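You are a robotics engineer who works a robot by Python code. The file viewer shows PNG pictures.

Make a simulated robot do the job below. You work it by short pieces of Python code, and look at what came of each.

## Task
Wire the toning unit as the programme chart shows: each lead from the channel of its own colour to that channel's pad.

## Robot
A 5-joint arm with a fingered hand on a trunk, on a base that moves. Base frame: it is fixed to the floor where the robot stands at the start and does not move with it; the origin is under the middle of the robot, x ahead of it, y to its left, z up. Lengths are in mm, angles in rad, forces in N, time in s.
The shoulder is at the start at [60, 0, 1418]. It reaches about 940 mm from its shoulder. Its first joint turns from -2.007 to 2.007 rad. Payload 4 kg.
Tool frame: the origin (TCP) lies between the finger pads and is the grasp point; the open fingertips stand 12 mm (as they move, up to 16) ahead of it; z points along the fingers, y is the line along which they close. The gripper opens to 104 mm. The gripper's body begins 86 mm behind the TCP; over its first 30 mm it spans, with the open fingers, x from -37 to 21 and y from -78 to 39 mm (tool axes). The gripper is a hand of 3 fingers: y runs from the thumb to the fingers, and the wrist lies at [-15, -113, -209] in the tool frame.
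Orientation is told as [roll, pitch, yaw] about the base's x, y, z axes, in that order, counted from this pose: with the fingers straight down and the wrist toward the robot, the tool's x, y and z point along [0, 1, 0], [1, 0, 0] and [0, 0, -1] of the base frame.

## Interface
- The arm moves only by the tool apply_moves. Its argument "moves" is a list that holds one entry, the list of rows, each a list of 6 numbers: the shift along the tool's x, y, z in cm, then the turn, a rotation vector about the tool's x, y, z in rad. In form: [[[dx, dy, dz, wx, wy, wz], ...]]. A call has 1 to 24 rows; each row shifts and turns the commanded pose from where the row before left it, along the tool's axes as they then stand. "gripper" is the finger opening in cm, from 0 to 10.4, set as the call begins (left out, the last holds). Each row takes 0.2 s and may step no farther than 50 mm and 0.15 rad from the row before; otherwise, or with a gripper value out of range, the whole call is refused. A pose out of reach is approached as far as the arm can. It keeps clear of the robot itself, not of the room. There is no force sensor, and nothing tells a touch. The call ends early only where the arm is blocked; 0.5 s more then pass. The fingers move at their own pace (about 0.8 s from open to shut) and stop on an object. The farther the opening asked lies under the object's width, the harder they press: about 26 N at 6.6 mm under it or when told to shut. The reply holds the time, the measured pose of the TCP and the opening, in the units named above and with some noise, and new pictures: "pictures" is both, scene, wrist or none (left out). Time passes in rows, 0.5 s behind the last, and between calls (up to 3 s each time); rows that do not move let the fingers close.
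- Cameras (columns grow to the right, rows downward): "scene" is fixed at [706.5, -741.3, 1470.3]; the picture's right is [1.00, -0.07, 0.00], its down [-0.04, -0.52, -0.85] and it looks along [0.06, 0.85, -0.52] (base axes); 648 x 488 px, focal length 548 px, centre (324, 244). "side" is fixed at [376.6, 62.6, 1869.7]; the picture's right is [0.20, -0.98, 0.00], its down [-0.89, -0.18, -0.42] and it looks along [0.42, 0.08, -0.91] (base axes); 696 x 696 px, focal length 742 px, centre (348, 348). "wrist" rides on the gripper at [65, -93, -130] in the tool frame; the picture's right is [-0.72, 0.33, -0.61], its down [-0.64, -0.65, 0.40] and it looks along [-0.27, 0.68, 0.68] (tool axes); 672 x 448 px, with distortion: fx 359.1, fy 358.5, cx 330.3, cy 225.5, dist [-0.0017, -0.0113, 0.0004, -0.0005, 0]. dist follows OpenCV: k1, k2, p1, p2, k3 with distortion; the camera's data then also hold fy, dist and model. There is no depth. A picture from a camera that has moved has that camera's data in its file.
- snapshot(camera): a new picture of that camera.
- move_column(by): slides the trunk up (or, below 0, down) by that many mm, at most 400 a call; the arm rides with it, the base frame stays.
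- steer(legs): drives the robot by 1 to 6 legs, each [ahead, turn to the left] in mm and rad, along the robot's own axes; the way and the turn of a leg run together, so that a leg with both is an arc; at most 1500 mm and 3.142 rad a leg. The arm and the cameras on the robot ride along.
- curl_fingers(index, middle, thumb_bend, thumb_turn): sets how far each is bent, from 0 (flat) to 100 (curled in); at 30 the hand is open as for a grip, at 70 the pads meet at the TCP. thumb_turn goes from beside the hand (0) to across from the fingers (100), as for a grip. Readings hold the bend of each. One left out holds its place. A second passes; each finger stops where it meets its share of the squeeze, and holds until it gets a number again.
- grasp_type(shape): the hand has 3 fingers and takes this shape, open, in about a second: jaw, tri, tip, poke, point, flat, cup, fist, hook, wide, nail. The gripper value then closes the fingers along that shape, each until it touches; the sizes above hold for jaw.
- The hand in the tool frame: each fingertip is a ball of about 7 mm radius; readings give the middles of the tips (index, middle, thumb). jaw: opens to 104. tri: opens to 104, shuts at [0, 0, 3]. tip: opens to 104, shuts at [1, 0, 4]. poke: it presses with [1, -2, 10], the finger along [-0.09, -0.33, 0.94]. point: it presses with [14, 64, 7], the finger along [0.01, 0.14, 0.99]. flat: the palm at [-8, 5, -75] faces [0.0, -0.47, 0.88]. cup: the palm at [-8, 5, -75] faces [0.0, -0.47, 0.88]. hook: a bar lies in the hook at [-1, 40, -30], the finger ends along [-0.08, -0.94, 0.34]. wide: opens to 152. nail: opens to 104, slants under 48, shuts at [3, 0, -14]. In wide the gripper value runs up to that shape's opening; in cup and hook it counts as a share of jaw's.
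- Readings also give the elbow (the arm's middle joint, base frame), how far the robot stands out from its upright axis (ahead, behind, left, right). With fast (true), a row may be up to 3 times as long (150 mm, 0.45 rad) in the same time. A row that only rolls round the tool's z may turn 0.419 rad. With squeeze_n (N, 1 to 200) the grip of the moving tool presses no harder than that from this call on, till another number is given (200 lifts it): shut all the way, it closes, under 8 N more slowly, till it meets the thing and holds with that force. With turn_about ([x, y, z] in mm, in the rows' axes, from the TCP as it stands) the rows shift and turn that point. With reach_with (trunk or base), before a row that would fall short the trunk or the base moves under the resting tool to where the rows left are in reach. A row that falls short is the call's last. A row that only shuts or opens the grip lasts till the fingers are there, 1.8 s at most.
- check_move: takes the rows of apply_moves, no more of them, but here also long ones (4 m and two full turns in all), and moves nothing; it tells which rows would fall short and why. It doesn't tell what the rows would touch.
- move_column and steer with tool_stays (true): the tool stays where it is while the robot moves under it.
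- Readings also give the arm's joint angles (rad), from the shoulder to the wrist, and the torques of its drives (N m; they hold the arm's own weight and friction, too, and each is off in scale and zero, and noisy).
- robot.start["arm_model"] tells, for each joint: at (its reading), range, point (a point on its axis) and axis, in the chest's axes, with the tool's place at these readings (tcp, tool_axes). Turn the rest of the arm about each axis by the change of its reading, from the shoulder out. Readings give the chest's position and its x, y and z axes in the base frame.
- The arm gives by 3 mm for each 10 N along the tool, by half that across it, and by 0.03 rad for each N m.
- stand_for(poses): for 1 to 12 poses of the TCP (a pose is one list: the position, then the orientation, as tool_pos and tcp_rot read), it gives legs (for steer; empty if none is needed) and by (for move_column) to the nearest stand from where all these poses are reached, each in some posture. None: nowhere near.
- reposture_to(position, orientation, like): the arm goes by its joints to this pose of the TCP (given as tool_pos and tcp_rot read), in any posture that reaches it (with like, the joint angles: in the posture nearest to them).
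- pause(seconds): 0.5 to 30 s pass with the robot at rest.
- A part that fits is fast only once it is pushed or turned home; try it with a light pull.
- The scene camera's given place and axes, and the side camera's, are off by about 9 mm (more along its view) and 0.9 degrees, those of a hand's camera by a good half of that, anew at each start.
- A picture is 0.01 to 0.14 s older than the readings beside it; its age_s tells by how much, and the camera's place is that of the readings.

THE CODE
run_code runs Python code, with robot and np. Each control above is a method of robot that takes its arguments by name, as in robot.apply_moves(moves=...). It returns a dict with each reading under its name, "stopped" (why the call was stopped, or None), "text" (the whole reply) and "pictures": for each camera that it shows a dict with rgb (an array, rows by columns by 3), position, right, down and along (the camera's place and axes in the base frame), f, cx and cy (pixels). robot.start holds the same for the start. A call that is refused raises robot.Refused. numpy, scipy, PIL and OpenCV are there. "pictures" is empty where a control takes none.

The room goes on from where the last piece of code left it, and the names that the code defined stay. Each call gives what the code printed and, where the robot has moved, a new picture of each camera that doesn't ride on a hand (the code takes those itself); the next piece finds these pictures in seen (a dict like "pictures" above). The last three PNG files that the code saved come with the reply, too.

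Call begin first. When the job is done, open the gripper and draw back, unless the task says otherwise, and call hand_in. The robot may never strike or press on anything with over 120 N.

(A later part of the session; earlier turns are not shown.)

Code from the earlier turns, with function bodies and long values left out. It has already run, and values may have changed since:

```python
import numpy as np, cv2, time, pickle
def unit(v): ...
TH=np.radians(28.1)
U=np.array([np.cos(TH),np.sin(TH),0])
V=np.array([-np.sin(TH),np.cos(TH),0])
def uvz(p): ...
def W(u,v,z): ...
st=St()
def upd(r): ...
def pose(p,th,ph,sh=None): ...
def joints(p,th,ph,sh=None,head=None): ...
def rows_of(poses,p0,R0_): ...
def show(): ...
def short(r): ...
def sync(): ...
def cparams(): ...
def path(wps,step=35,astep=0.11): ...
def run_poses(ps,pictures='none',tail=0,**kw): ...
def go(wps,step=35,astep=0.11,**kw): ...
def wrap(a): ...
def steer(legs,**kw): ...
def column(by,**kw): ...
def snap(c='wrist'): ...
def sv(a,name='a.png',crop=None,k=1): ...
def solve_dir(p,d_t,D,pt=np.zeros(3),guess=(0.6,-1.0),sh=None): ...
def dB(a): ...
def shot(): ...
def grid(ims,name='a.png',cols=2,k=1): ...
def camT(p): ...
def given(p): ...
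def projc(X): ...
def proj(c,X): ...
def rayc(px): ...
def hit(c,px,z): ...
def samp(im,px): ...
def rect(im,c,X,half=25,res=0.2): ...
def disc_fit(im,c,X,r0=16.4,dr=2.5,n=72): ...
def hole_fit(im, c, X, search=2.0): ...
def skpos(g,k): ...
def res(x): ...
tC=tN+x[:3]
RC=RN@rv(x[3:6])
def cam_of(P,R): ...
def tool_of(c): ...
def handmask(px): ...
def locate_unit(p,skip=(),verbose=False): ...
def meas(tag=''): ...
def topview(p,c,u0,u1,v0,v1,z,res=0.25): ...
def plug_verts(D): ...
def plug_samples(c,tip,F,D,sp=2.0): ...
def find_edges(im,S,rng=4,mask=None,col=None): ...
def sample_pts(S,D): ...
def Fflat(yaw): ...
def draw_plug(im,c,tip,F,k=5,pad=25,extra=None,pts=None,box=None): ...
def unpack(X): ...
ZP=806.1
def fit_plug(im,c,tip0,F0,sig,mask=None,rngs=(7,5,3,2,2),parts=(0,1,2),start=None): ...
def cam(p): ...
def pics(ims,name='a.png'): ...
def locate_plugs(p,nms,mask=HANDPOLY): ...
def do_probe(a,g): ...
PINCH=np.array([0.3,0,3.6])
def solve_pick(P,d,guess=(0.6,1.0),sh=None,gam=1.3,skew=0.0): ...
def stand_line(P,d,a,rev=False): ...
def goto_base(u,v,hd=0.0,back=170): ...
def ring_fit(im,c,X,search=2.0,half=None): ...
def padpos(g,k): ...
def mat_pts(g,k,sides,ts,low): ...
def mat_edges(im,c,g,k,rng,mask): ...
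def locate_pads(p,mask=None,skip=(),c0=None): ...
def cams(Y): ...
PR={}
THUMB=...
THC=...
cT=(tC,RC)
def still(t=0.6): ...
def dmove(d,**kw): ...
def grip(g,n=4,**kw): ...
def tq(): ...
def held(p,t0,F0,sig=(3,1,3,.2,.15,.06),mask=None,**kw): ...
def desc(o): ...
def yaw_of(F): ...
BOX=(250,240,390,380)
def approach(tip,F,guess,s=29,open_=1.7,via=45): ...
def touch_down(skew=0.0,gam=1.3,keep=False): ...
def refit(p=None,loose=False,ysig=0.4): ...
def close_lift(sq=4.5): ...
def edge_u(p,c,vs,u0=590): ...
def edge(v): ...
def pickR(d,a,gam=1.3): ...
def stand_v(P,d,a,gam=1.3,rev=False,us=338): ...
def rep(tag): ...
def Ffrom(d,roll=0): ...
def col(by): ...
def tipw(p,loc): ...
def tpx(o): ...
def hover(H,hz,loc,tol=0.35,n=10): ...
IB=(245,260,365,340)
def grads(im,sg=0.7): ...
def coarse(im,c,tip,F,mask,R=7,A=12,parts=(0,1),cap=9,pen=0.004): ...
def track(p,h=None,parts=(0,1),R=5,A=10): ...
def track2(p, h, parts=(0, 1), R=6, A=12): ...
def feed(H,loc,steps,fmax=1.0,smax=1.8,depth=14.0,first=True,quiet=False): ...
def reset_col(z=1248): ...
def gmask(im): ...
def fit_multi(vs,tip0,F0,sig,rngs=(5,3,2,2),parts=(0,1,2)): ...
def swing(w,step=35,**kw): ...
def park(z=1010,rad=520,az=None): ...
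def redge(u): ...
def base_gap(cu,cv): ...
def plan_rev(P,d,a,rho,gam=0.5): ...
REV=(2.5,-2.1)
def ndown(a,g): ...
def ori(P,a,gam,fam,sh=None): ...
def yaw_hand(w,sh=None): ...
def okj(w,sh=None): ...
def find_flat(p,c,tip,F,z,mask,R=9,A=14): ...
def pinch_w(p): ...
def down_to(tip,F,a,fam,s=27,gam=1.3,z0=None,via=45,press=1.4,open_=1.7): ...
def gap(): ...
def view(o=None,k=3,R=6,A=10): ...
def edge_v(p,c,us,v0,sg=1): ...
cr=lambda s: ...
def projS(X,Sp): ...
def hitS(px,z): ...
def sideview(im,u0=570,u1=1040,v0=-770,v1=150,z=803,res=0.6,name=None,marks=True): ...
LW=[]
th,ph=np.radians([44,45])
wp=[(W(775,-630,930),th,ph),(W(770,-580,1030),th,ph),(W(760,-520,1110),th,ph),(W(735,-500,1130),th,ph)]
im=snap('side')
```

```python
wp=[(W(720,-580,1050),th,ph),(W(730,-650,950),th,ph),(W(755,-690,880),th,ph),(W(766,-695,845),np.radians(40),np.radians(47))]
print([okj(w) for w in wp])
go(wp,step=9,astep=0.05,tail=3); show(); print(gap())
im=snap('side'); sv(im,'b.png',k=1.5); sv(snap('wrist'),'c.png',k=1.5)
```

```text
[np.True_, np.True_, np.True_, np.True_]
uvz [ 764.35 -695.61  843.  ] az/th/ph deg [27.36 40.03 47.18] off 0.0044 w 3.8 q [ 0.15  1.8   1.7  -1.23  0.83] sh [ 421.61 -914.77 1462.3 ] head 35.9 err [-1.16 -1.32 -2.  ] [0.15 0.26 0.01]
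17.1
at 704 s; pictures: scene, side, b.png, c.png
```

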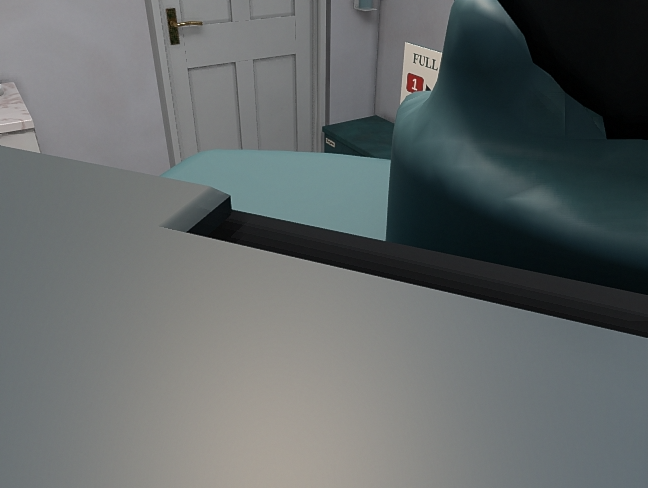

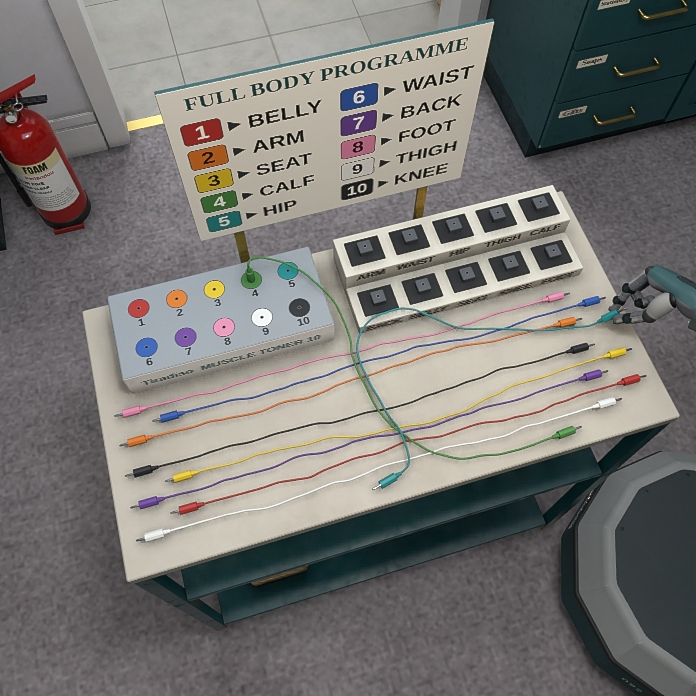

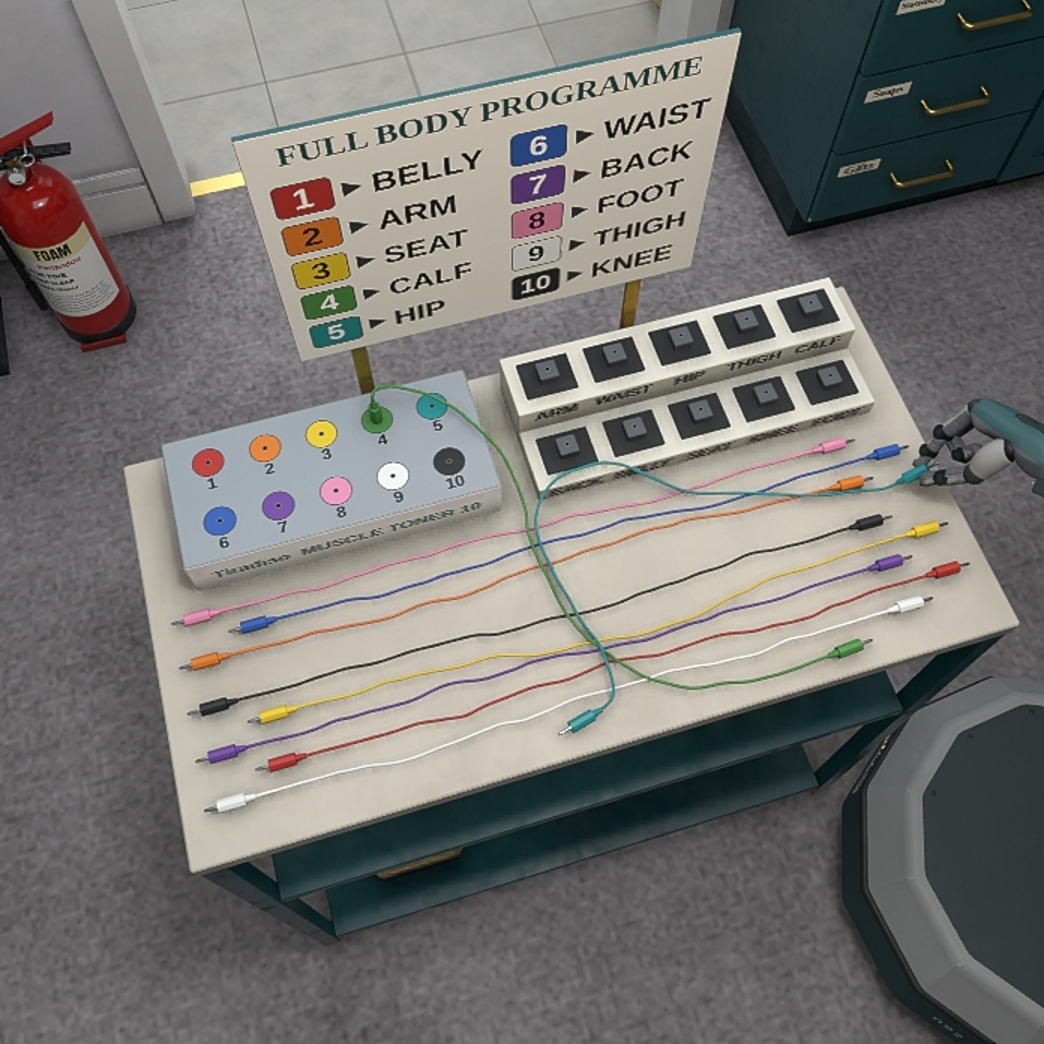

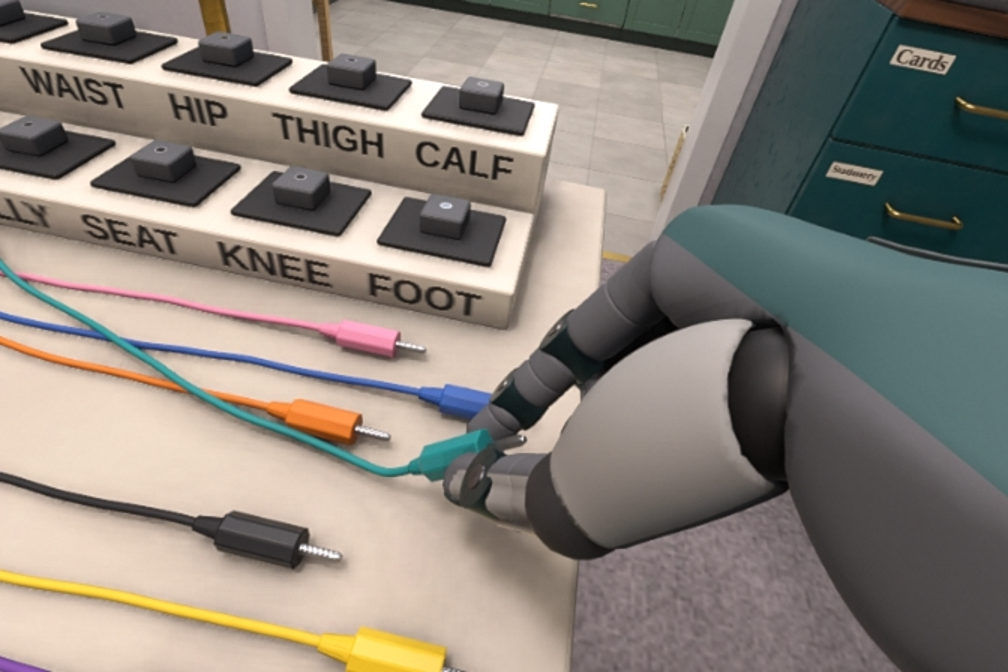

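```python
dmove(W(-2,0,-20),step=5,tail=2); a=snap('wrist'); dmove(W(0,0,-8),step=3,tail=3); show(); b=snap('wrist')
grip(1.4,5); grip(2.0,4); c_=snap('wrist')
dmove(W(0,0,30),step=6,tail=2); p=shot()
grid([a,b,c_,p],'a.png')
```

```text
uvz [ 762.06 -696.09  814.5 ] az/th/ph deg [27.53 40.03 47.29] off 0.0021 w 3.8 q [ 0.14  1.88  1.59 -1.2   0.83] sh [ 421.56 -914.86 1462.3 ] head 35.9 err [-1.2  -1.87 -2.5 ] [ 0.12  0.22 -0.13]
at 712 s; pictures: scene, side, a.png
```

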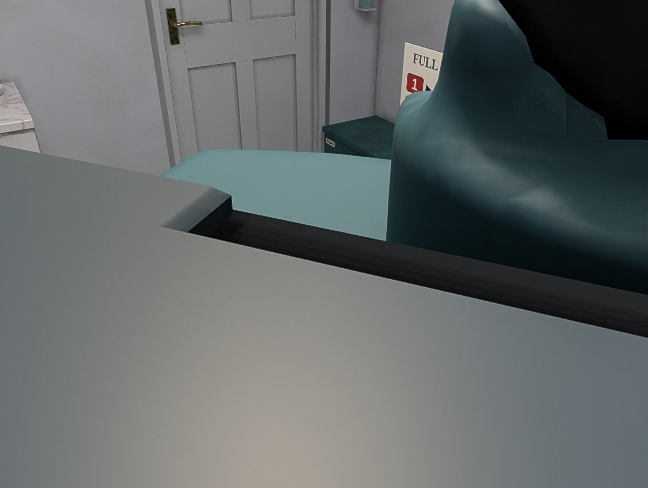

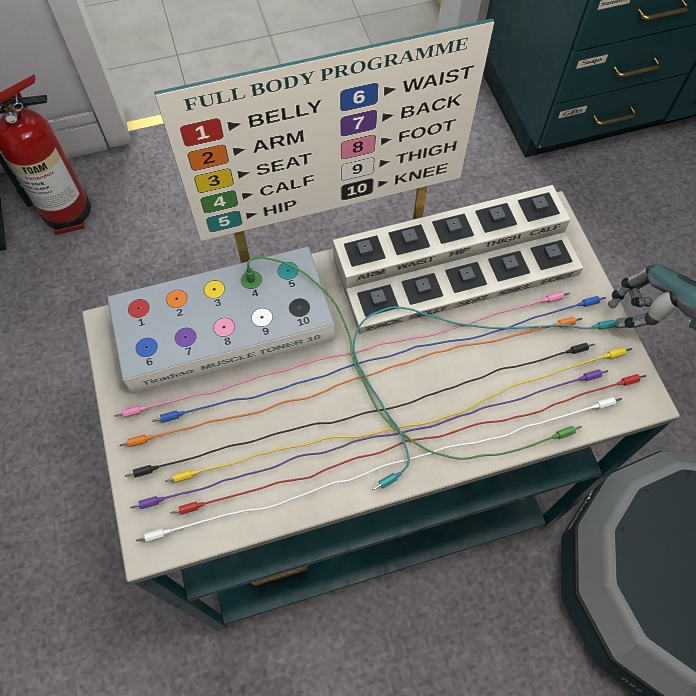

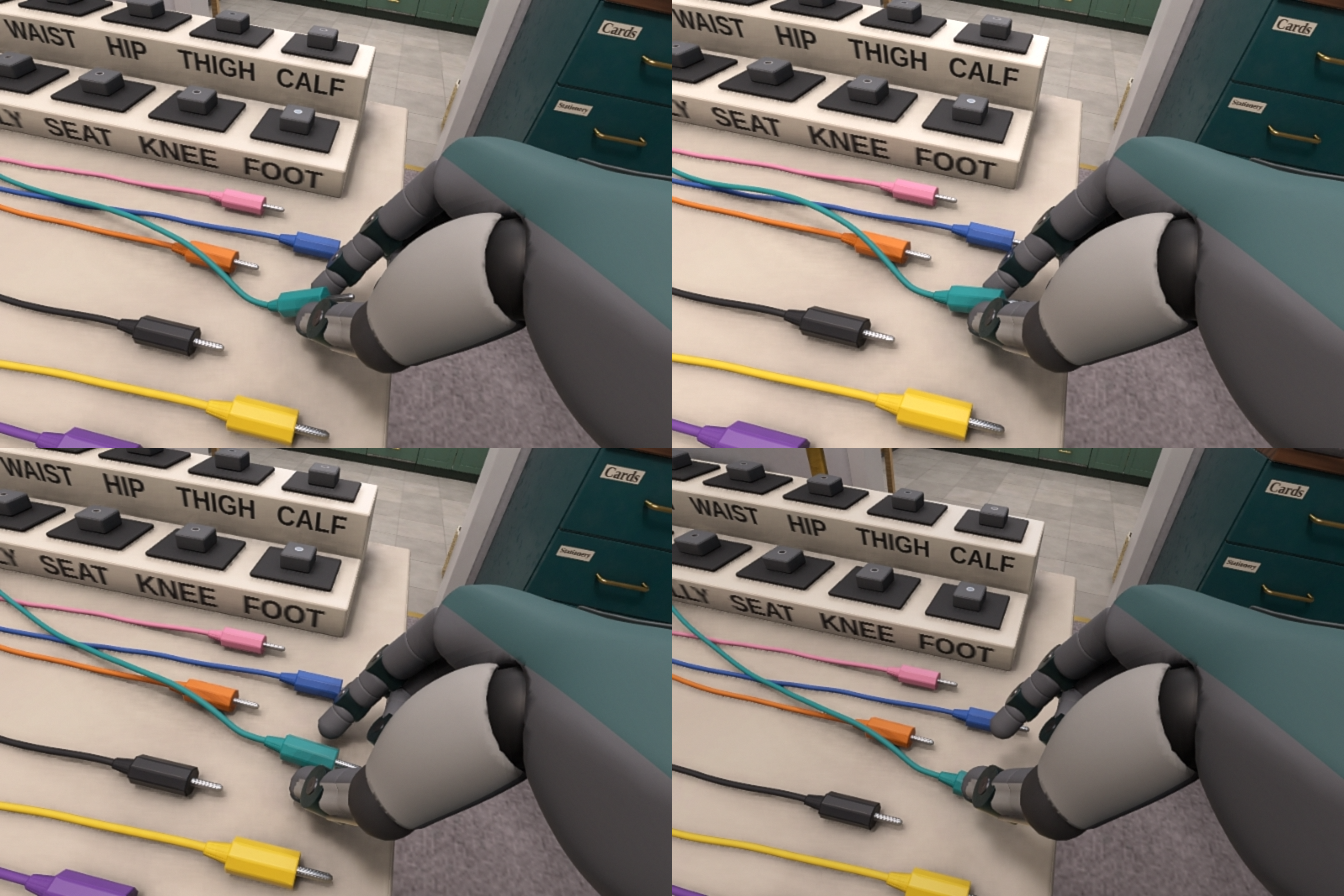

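```python
import datetime
dmove(W(-25,0,25),step=10,tail=3); p=shot(); c=cam(p)
o=find_flat(p,c,W(762,-712,ZP),Fflat(np.radians(-100)),ZP,THUMB,R=20,A=20); print(uvz(o['tip']),np.degrees(yaw_of(o['F'])),o['sc'],o['med'])
sv(draw_plug(p['rgb'],c,o['tip'],o['F'],k=4,pad=50),'a.png')
from collections import Counter
print(Counter(l.get('shape') for l in st.log))
for l in st.log:
    if l.get('shape') not in('tip',) : print(l['time_s'],l.get('shape'),l['width'],l.get('bend'),l.get('fingertips'),np.round(uvz(np.array(l['tool_pos']))))
```

```text
[ 762.77 -715.65  806.02] -94.67516270230159 0.8403883839390425 0.1534089903272557
Counter({'tip': 560, 'nail': 2})
137.4 nail 93.9 [32.0, 93.0, 35.0, 98.0] [[0.1, 54.8, 3.4], [-7.5, -2.8, -46.6], [0.0, -58.6, 2.5]] [767.  17. 842.]
140.4 nail 22.6 [72.0, 93.0, 50.0, 100.0] [[1.8, 18.4, -13.9], [-9.0, -3.9, -46.4], [1.8, -18.8, -15.0]] [767.  17. 842.]
at 714 s; pictures: scene, side, a.png
```

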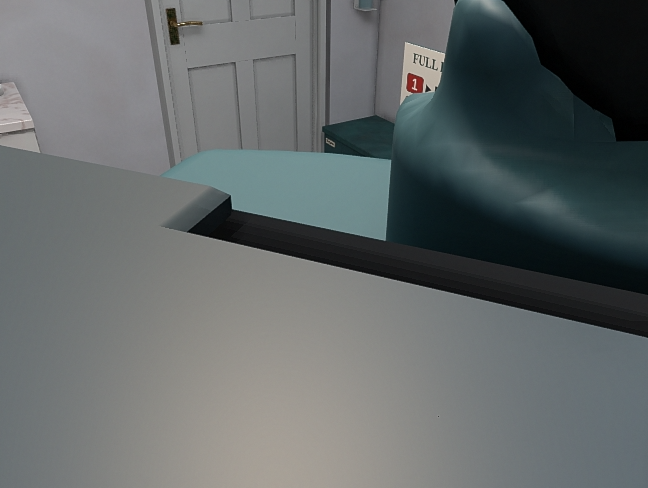

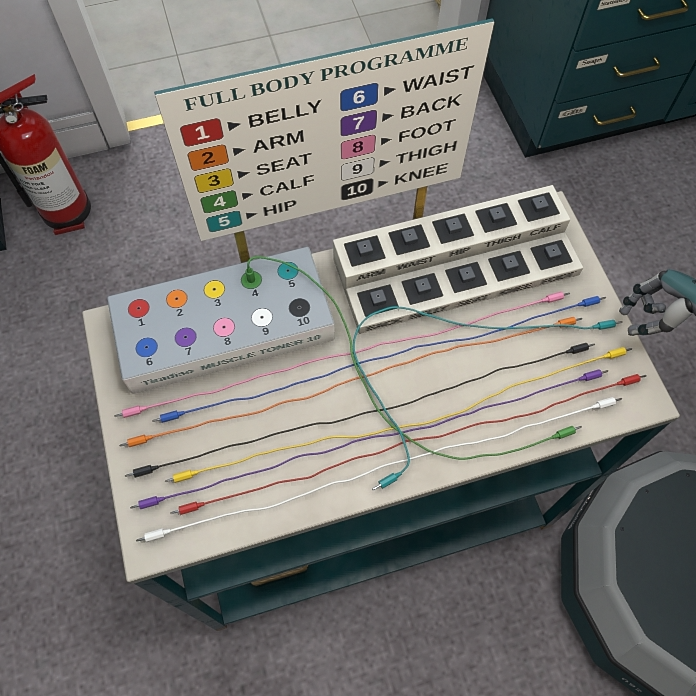

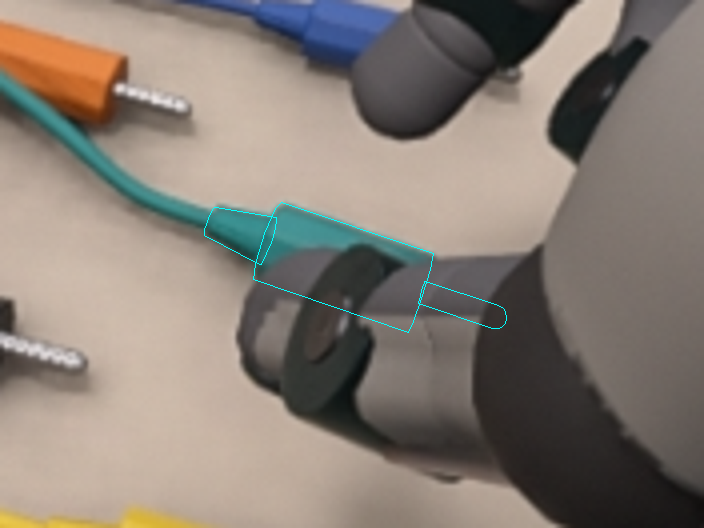

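```python
PR['teal']=[762.8,-715.6,np.radians(-94.7)]
dmove(W(0,0,60),step=20)
upd(robot.grasp_type(shape='nail')); ims=[]
for g in (2.2,1.2,0.6,0.0):
    grip(g,6,squeeze_n=200); p=shot(); ft=np.array(st.r['fingertips']); print(g,st.r['width'],st.r['bend'],ft.tolist())
    pc=(ft[0]+ft[2])/2; d=dB(45); ims.append(draw_plug(p['rgb'],cT,pc+27*d,Ffrom(d),k=4,box=(250,220,430,380)))
grid(ims,'a.png')
```

```text
2.2 21.1 [72.0, 93.0, 50.0, 100.0] [[1.8, 18.3, -12.9], [-8.2, -4.2, -47.2], [2.2, -19.2, -14.0]]
1.2 12.4 [73.0, 93.0, 50.0, 100.0] [[2.6, 12.8, -13.8], [-8.2, -4.2, -47.2], [3.0, -13.8, -15.1]]
0.6 5.4 [74.0, 93.0, 50.0, 100.0] [[3.3, 10.4, -13.9], [-8.2, -4.2, -47.2], [2.1, -9.3, -14.7]]
0.0 0.0 [77.0, 100.0, 53.0, 100.0] [[3.8, 3.7, -13.6], [-8.1, -3.1, -58.4], [2.6, -4.8, -15.6]]
at 725 s; pictures: scene, side, a.png
```

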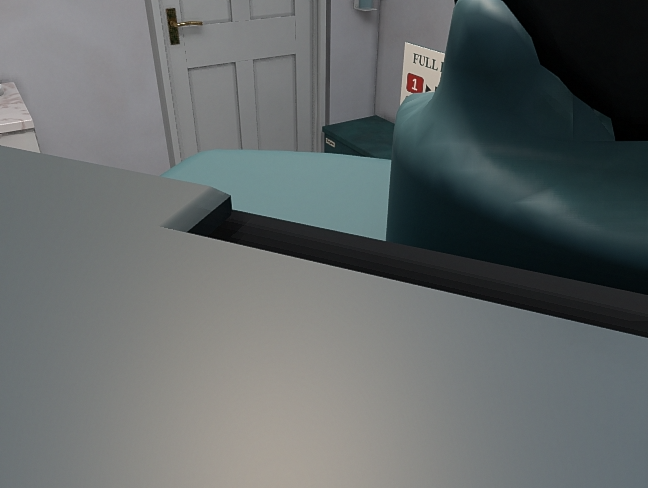

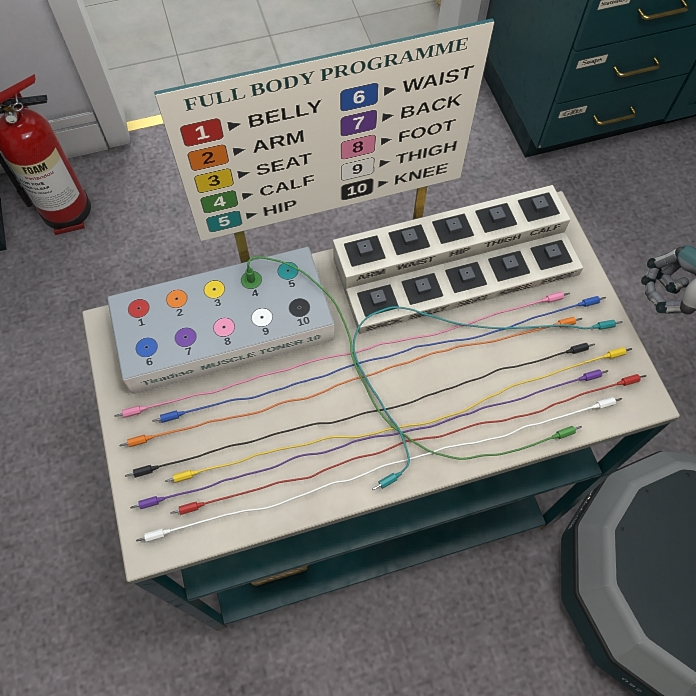

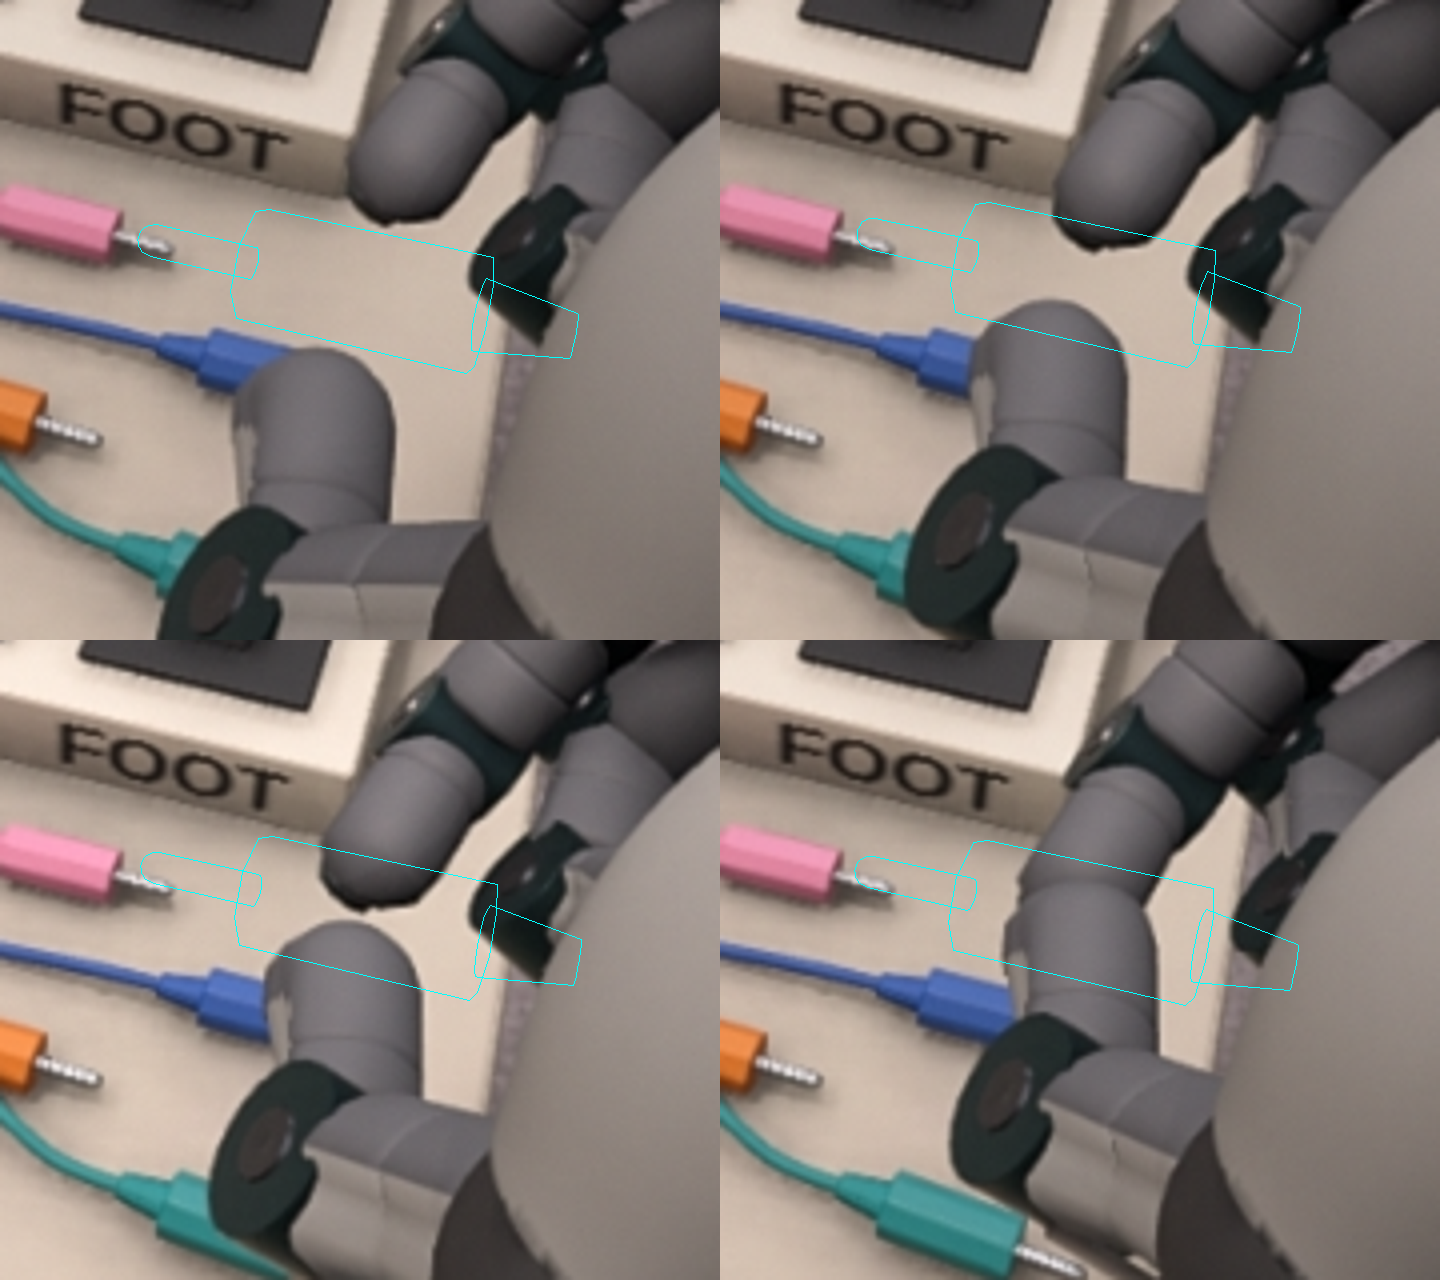

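```python
def tool_hit_x(px,x):
    d=RC@rayc(px)[0]; return tC+d*(x-tC[0])/d[0]
for x in (9,11,13): print('thumb joint',tool_hit_x((305,369),x),'index joint',tool_hit_x((360,229),x))
src='''
SHP={'tip':dict(P=np.array([0.3,0,3.5]),THUMB=THUMB.copy(),THC=THC.copy(),BOX=(250,240,390,380),IB=(245,260,365,340)),
 'nail':dict(P=np.array([2.6,-0.3,-14.3]),BOX=(255,230,405,370),IB=(260,245,390,330),
  THUMB=np.array([[672,175],[520,215],[470,225],[430,252],[398,280],[374,315],[369,345],[351,347],[351,322],[344,310],[331,304],[317,308],[306,321],[307,346],[288,372],[290,400],[385,420],[530,335],[600,448],[672,448]],np.int32),
  THC=np.array([[672,175],[520,215],[470,225],[430,252],[398,280],[374,315],[369,338],[355,336],[355,308],[348,296],[335,290],[320,294],[311,308],[313,330],[294,355],[296,385],[385,410],[530,335],[600,448],[672,448]],np.int32))}
def use(s):
    global PINCH,THUMB,THC,BOX,IB
    k=SHP[s]; PINCH,THUMB,THC,BOX,IB=k['P'],k['THUMB'],k['THC'],k['BOX'],k['IB']; st.shape=s
'''
open('lib22.py','w').write(src); exec(src); use('nail')
F=Fflat(PR['teal'][2]); tip=W(*PR['teal'][:2],ZP); P=tip-27*F[:,0]+[0,0,2]
for a in (35,40,45,50):
  for rho in (520,565,600):
    b=plan_rev(P,F[:,0],a,rho); hd=np.radians(b[2]); sh=W(b[0]+60*np.cos(hd),b[1]+60*np.sin(hd),1185); w=ori(P,a,0.5,REV,sh=sh); j=joints(*w,sh=sh)
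    print(a,rho,np.round(b),'gap %.0f'%base_gap(*b[:2]),okj(w,sh),np.degrees(w[1:]).round(),j and (round(j['wr'],2),round(j['D'])))
print(uvz(st.chest),np.degrees(st.head-TH))
for a in (35,40,45,50):
    sh=st.sh*[1,1,0]+[0,0,1185]; w=ori(P,a,0.5,REV,sh=sh); j=joints(*w,sh=sh); print(a,'here: yaw',yaw_hand(w,sh),okj(w,sh),j and (round(j['wr'],2),round(j['D'])))
```

```text
thumb joint [  9.   -42.32 -22.67] index joint [  9.    29.31 -21.61]
thumb joint [ 11.   -44.02 -26.38] index joint [ 11.    25.09 -25.36]
thumb joint [ 13.   -45.72 -30.1 ] index joint [ 13.    20.86 -29.12]
35 520 [ 400. -887.   33.] gap 244 True [ 139. -130.] (np.float64(1.4), 567)
35 565 [ 362. -911.   33.] gap 289 True [ 139. -130.] (np.float64(1.54), 609)
35 600 [ 332. -930.   33.] gap 323 True [ 139. -130.] (np.float64(1.67), 641)
40 520 [ 419. -901.   36.] gap 239 True [ 142. -125.] (np.float64(1.45), 572)
40 565 [ 382. -927.   36.] gap 283 True [ 142. -125.] (np.float64(1.59), 613)
40 600 [ 354. -948.   36.] gap 318 True [ 142. -125.] (np.float64(1.72), 645)
45 520 [ 436. -911.   39.] gap 234 True [ 145. -121.] (np.float64(1.5), 577)
45 565 [ 401. -939.   39.] gap 279 True [ 145. -121.] (np.float64(1.65), 618)
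45 600 [ 374. -961.   39.] gap 313 True [ 145. -121.] (np.float64(1.78), 650)
50 520 [ 452. -918.   41.] gap 230 True [ 149. -116.] (np.float64(1.56), 583)
50 565 [ 418. -948.   41.] gap 275 True [ 149. -116.] (np.float64(1.71), 624)
50 600 [ 392. -971.   41.] gap 309 True [ 149. -116.] (np.float64(1.84), 656)
[ 373.02 -949.97 1462.3 ] 35.92428534099392
35 here: yaw -89.72932559778152 True (np.float64(1.58), 618)
40 here: yaw -92.87470749935355 True (np.float64(1.66), 632)
45 here: yaw -95.57405588862049 True (np.float64(1.76), 645)
50 here: yaw -97.87295426031476 True (np.float64(1.85), 659)
at 725 s; pictures: none, as the robot has not moved
```

```python
upd(robot.grasp_type(shape='tip')); use('tip'); grip(1.7,5,squeeze_n=200)
P=tip-27*F[:,0]+[0,0,2.8]
w=ori(P,45,1.3,REV); print(np.degrees(w[1:]))
_,th,ph,_=cparams()
wp=[(W(770,-690,1050),th,ph),(W(780,-680,1220),1.6,-0.6),(w[0]*[1,1,0]+[0,0,1200],w[1],w[2])]
print([okj(x) for x in wp])
go(wp); show()
if not st.bad:
    column(1185-st.chest[2]); show()
    ok=down_to(tip,F,45,REV); print(ok); pics(st.ims)
```

```text
[ 144.67 -119.95]
[np.True_, np.True_, np.True_]
uvz [ 765.67 -686.57 1197.9 ] az/th/ph deg [  38.88  144.49 -120.19] off -0.0009 w 16.7 q [-0.05  1.15  1.22  1.72 -2.1 ] sh [ 421.79 -914.64 1462.29] head 35.9 err [ 0.69 -0.27 -2.1 ] [0.24 0.08 0.11]
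uvz [ 763.48 -688.12  920.9 ] az/th/ph deg [  38.88  144.4  -120.13] off -0.0018 w 16.7 q [-0.05  1.15  1.23  1.72 -2.1 ] sh [ 421.26 -914.58 1186.39] head 35.9 err [ 0.69 -0.27 -2.1 ] [0.24 0.08 0.11]
skew 0.2 ok True
seen [ 760.72 -714.11  806.22] yaw -99.1 sc 0.86 med 0.32
touch [0.31, 0.44, 1.11, 1.92] z 809.9 tip [17.07  1.52 24.12] s 26.5 h 2.6 y 0.2 a 45.3 dy 2.9 n 92 med 0.11
True
at 749 s; pictures: scene, side, a.png
```

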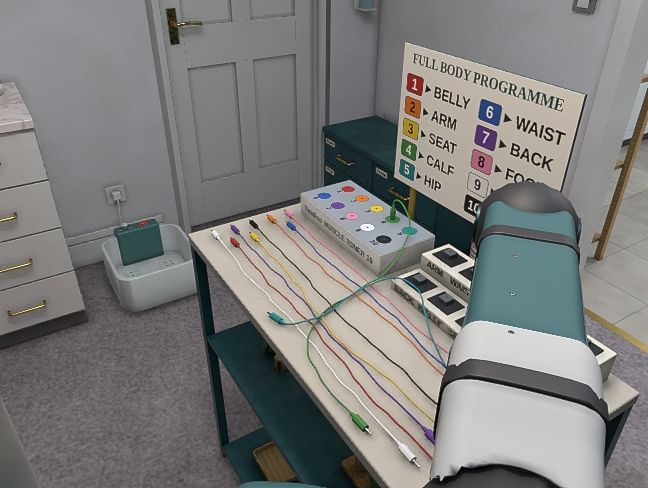

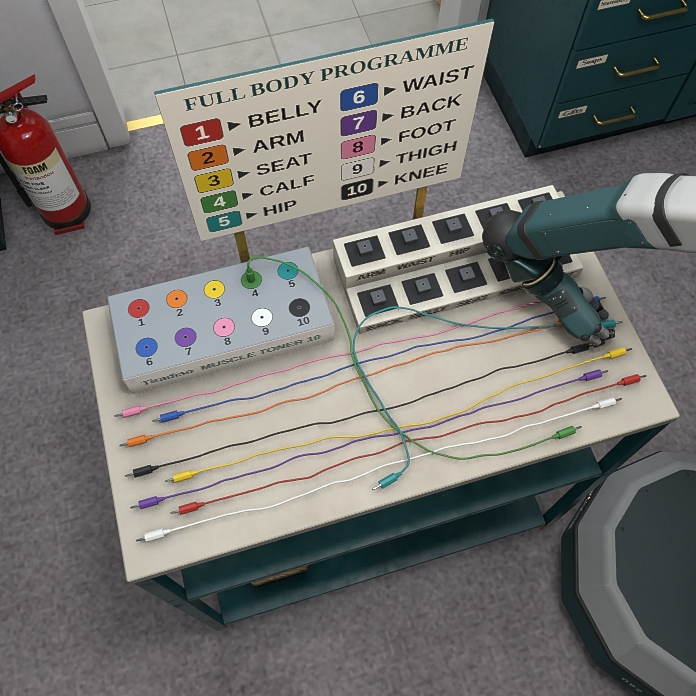

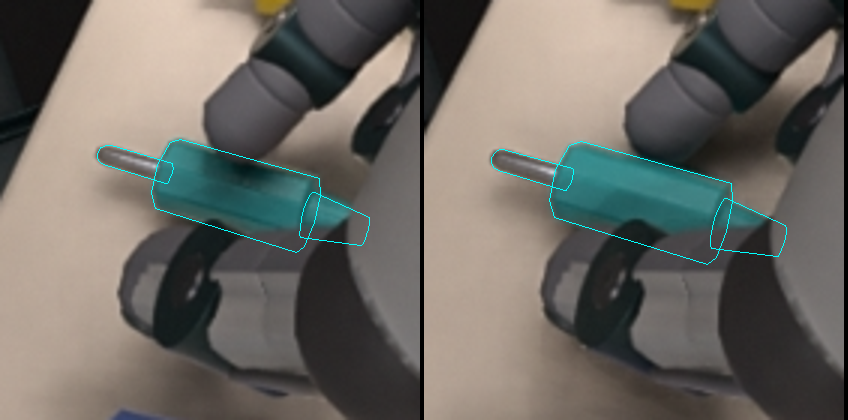

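```python
st.ims=[]
col(1.2); grip(1.0,5,squeeze_n=200); o=view(st.h); col(2.2); o=view(o); print(tq()-st.t0)
p=shot(); pw=uvz(pinch_w(p)); dv=redge(pw[0])-9-pw[1]; print(pw,dv)
dmove(W(0,dv/2,0),step=4,tail=2); o=view(o)
dmove(W(0,dv/2,0),step=4,tail=2); o=view(o)
p=shot(); print(uvz(pinch_w(p)),tq()-st.t0); print('edge',edge_v(p,cam(p),[pw[0]-30,pw[0]+25,pw[0]+35],-731))
pics(st.ims); sv(p,'b.png',k=1.5)
```

```text
gap 13.6 tip [12.99 -2.6  24.9 ] s 24.6 h 4.2 y -1.0 a 49.6 dy -3.7 n 54 med 0.69 sc 0.47
  gap 13.6 tip [11.37 -5.59 26.09] s 25.5 h 4.0 y -0.0 a 54.6 dy -12.6 n 74 med 0.68 sc 0.78
[ 0.67  3.24 -0.01 -2.08 -0.3 ]
[ 764.98 -688.09  811.86] -52.75468819207754
  gap 19.3 tip [10.29 -2.   23.15] s 21.6 h 5.0 y 0.5 a 49.8 dy -6.5 n 73 med 0.44 sc 0.81
  gap 15.7 tip [10.1  -1.29 22.53] s 20.7 h 5.6 y -0.2 a 47.6 dy -3.0 n 42 med 0.73 sc 0.47
[ 764.47 -741.76  810.04] [-0.52  1.4   0.5  -1.18 -0.17]
edge [-722.2 -735.4 -732.1]
at 757 s; pictures: scene, side, a.png, b.png
```

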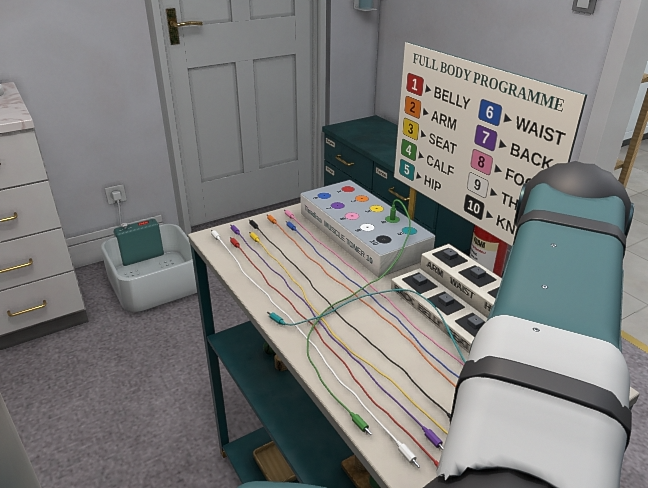

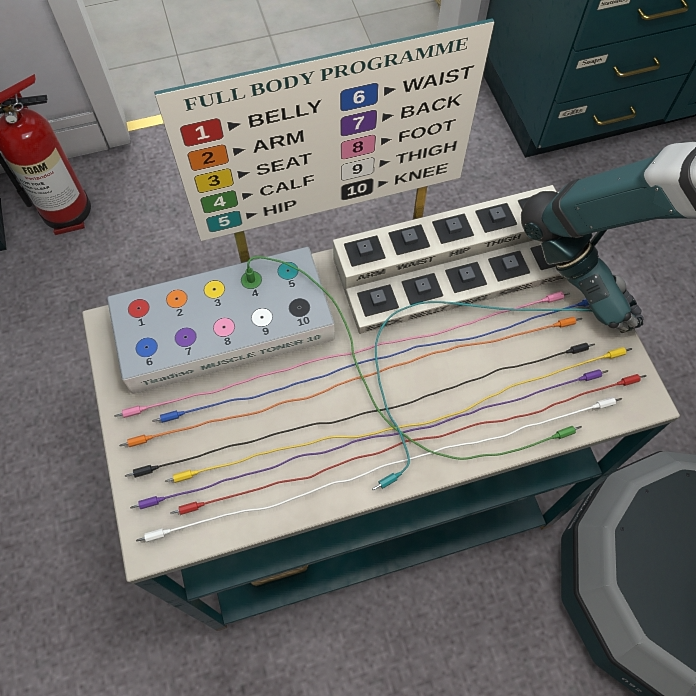

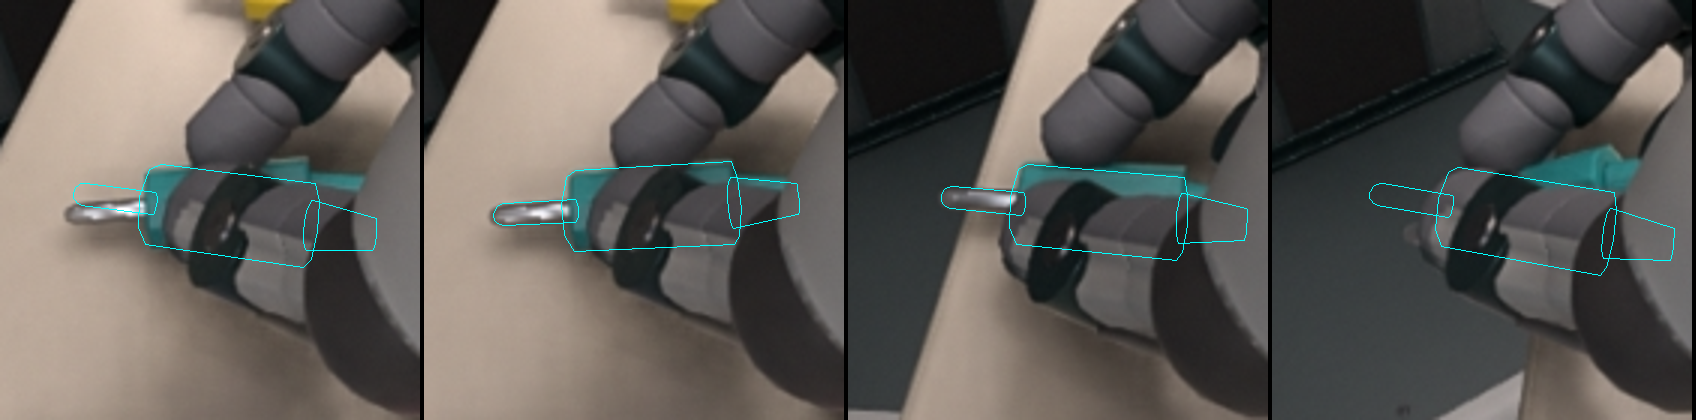

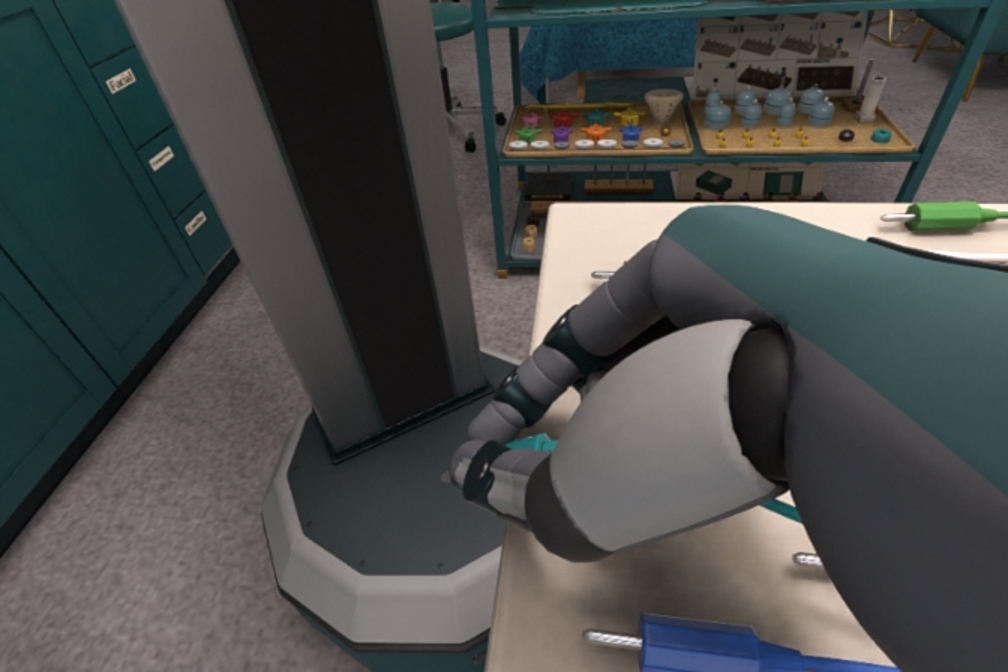

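```python
grip(1.9,5,squeeze_n=200); p=shot(); print(gap(),uvz(pinch_w(p)),tq()-st.t0)
sv(p,'a.png',crop=(230,220,420,400),k=5)
```

```text
33.9 [ 763.97 -741.84  809.84] [ 0.07  0.89  0.73 -0.09  0.02]
at 758 s; pictures: scene, side, a.png
```

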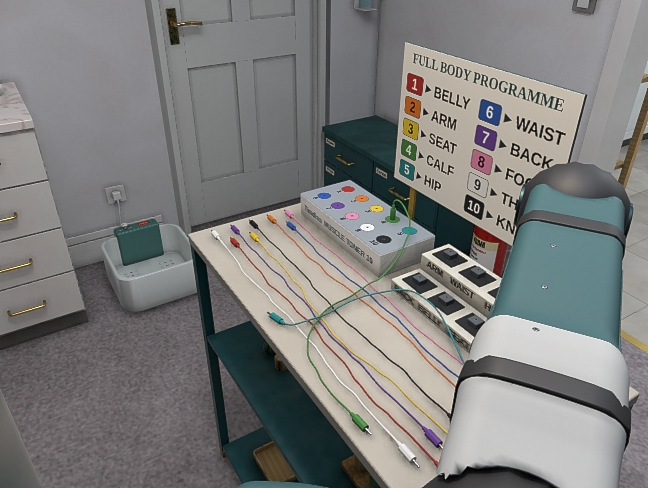

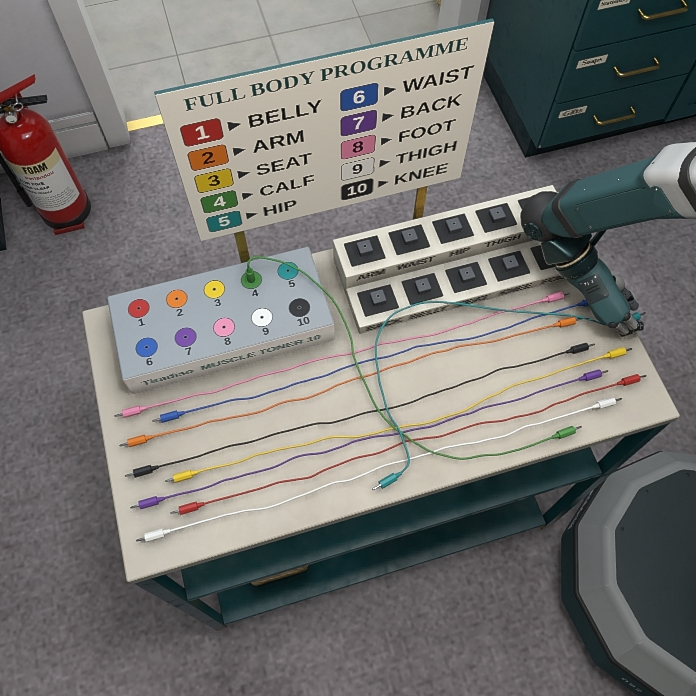

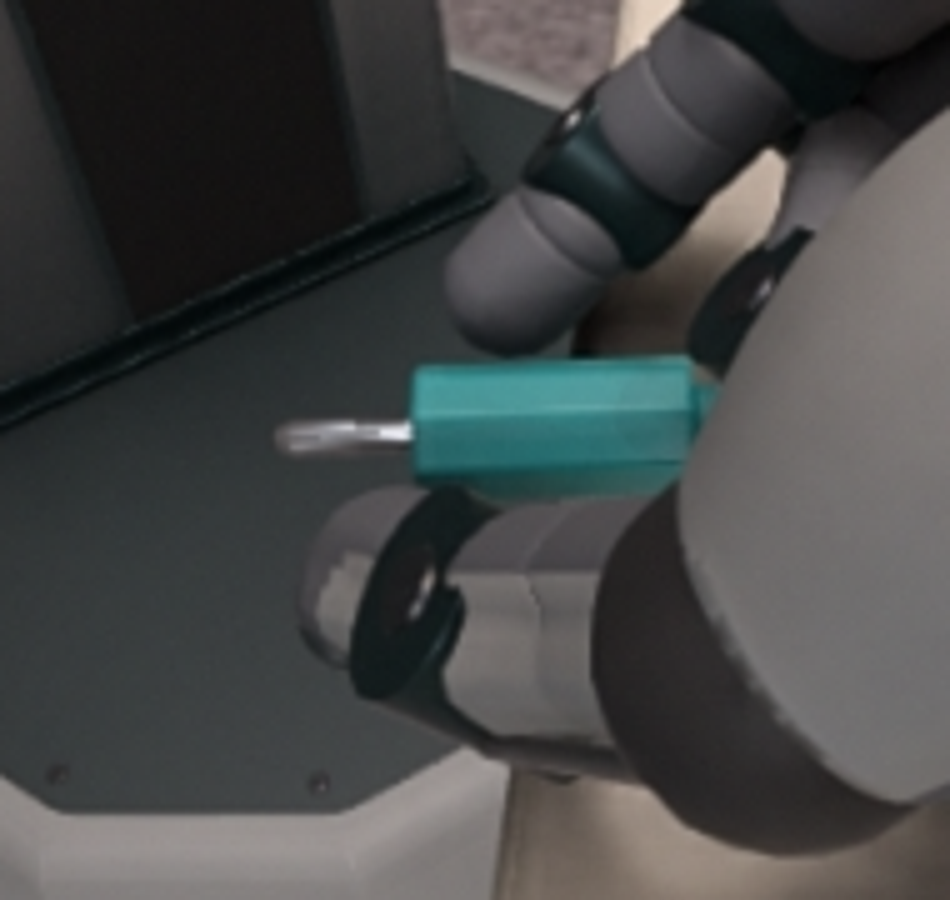

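```python
p1=shot(); c1=cam(p1)
X=hit(c1,[(285.5,307.5),(368,306)],ZP); d=unit(X[0]-X[1]); print([uvz(x) for x in X],np.linalg.norm(X[0]-X[1]))
F0=Fflat(np.arctan2(d@V,d@U)); o=fit_plug(p1['rgb'],c1,X[0],F0,[3,3,.1,.1,.01,.1],THUMB); print('flat',uvz(o['tip']),np.degrees(yaw_of(o['F'])),o['med'],o['n'])
o2=fit_plug(p1['rgb'],c1,o['tip'],o['F'],[5,5,5,.3,.3,.3],THUMB); print('free',uvz(o2['tip']),uvz(o2['F'][:,0]),o2['med'],o2['x'])
ims=[draw_plug(p1['rgb'],c1,o['tip'],o['F'],k=4,box=BOX)]
col(14); p2=shot(); c2=(c1[0]+[0,0,14],c1[1]); print(uvz(cam(p2)[0]-c1[0]))
o3=fit_multi([(p1['rgb'],c1,THUMB),(p2['rgb'],c2,THUMB)],o['tip'],o['F'],[5,5,5,.3,.3,.3]); print('two',uvz(o3['tip']),uvz(o3['F'][:,0]),o3['med'],o3['x'])
ims+=[draw_plug(p1['rgb'],c1,o3['tip'],o3['F'],k=4,box=BOX),draw_plug(p2['rgb'],c2,o3['tip'],o3['F'],k=4,box=BOX)]; pics(ims)
```

```text
[array([ 765.26, -759.15,  806.1 ]), array([ 761.22, -719.8 ,  806.1 ])] 39.55871918506955
flat [ 765.   -759.35  805.96] -82.44599548502231 0.4368100119187565 83
free [ 762.41 -759.59  802.37] [ 0.07 -0.99 -0.09] 0.3964615650468358 [ 0.07 -1.12 -1.1   0.06  0.08 -0.07]
[-0.2   1.54 14.18]
two [ 760.72 -759.92  799.86] [ 0.05 -0.99 -0.13] 0.3017208417603655 [ 0.32 -2.43 -2.62 -0.76  0.14 -0.04]
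at 759 s; pictures: scene, side, a.png
```

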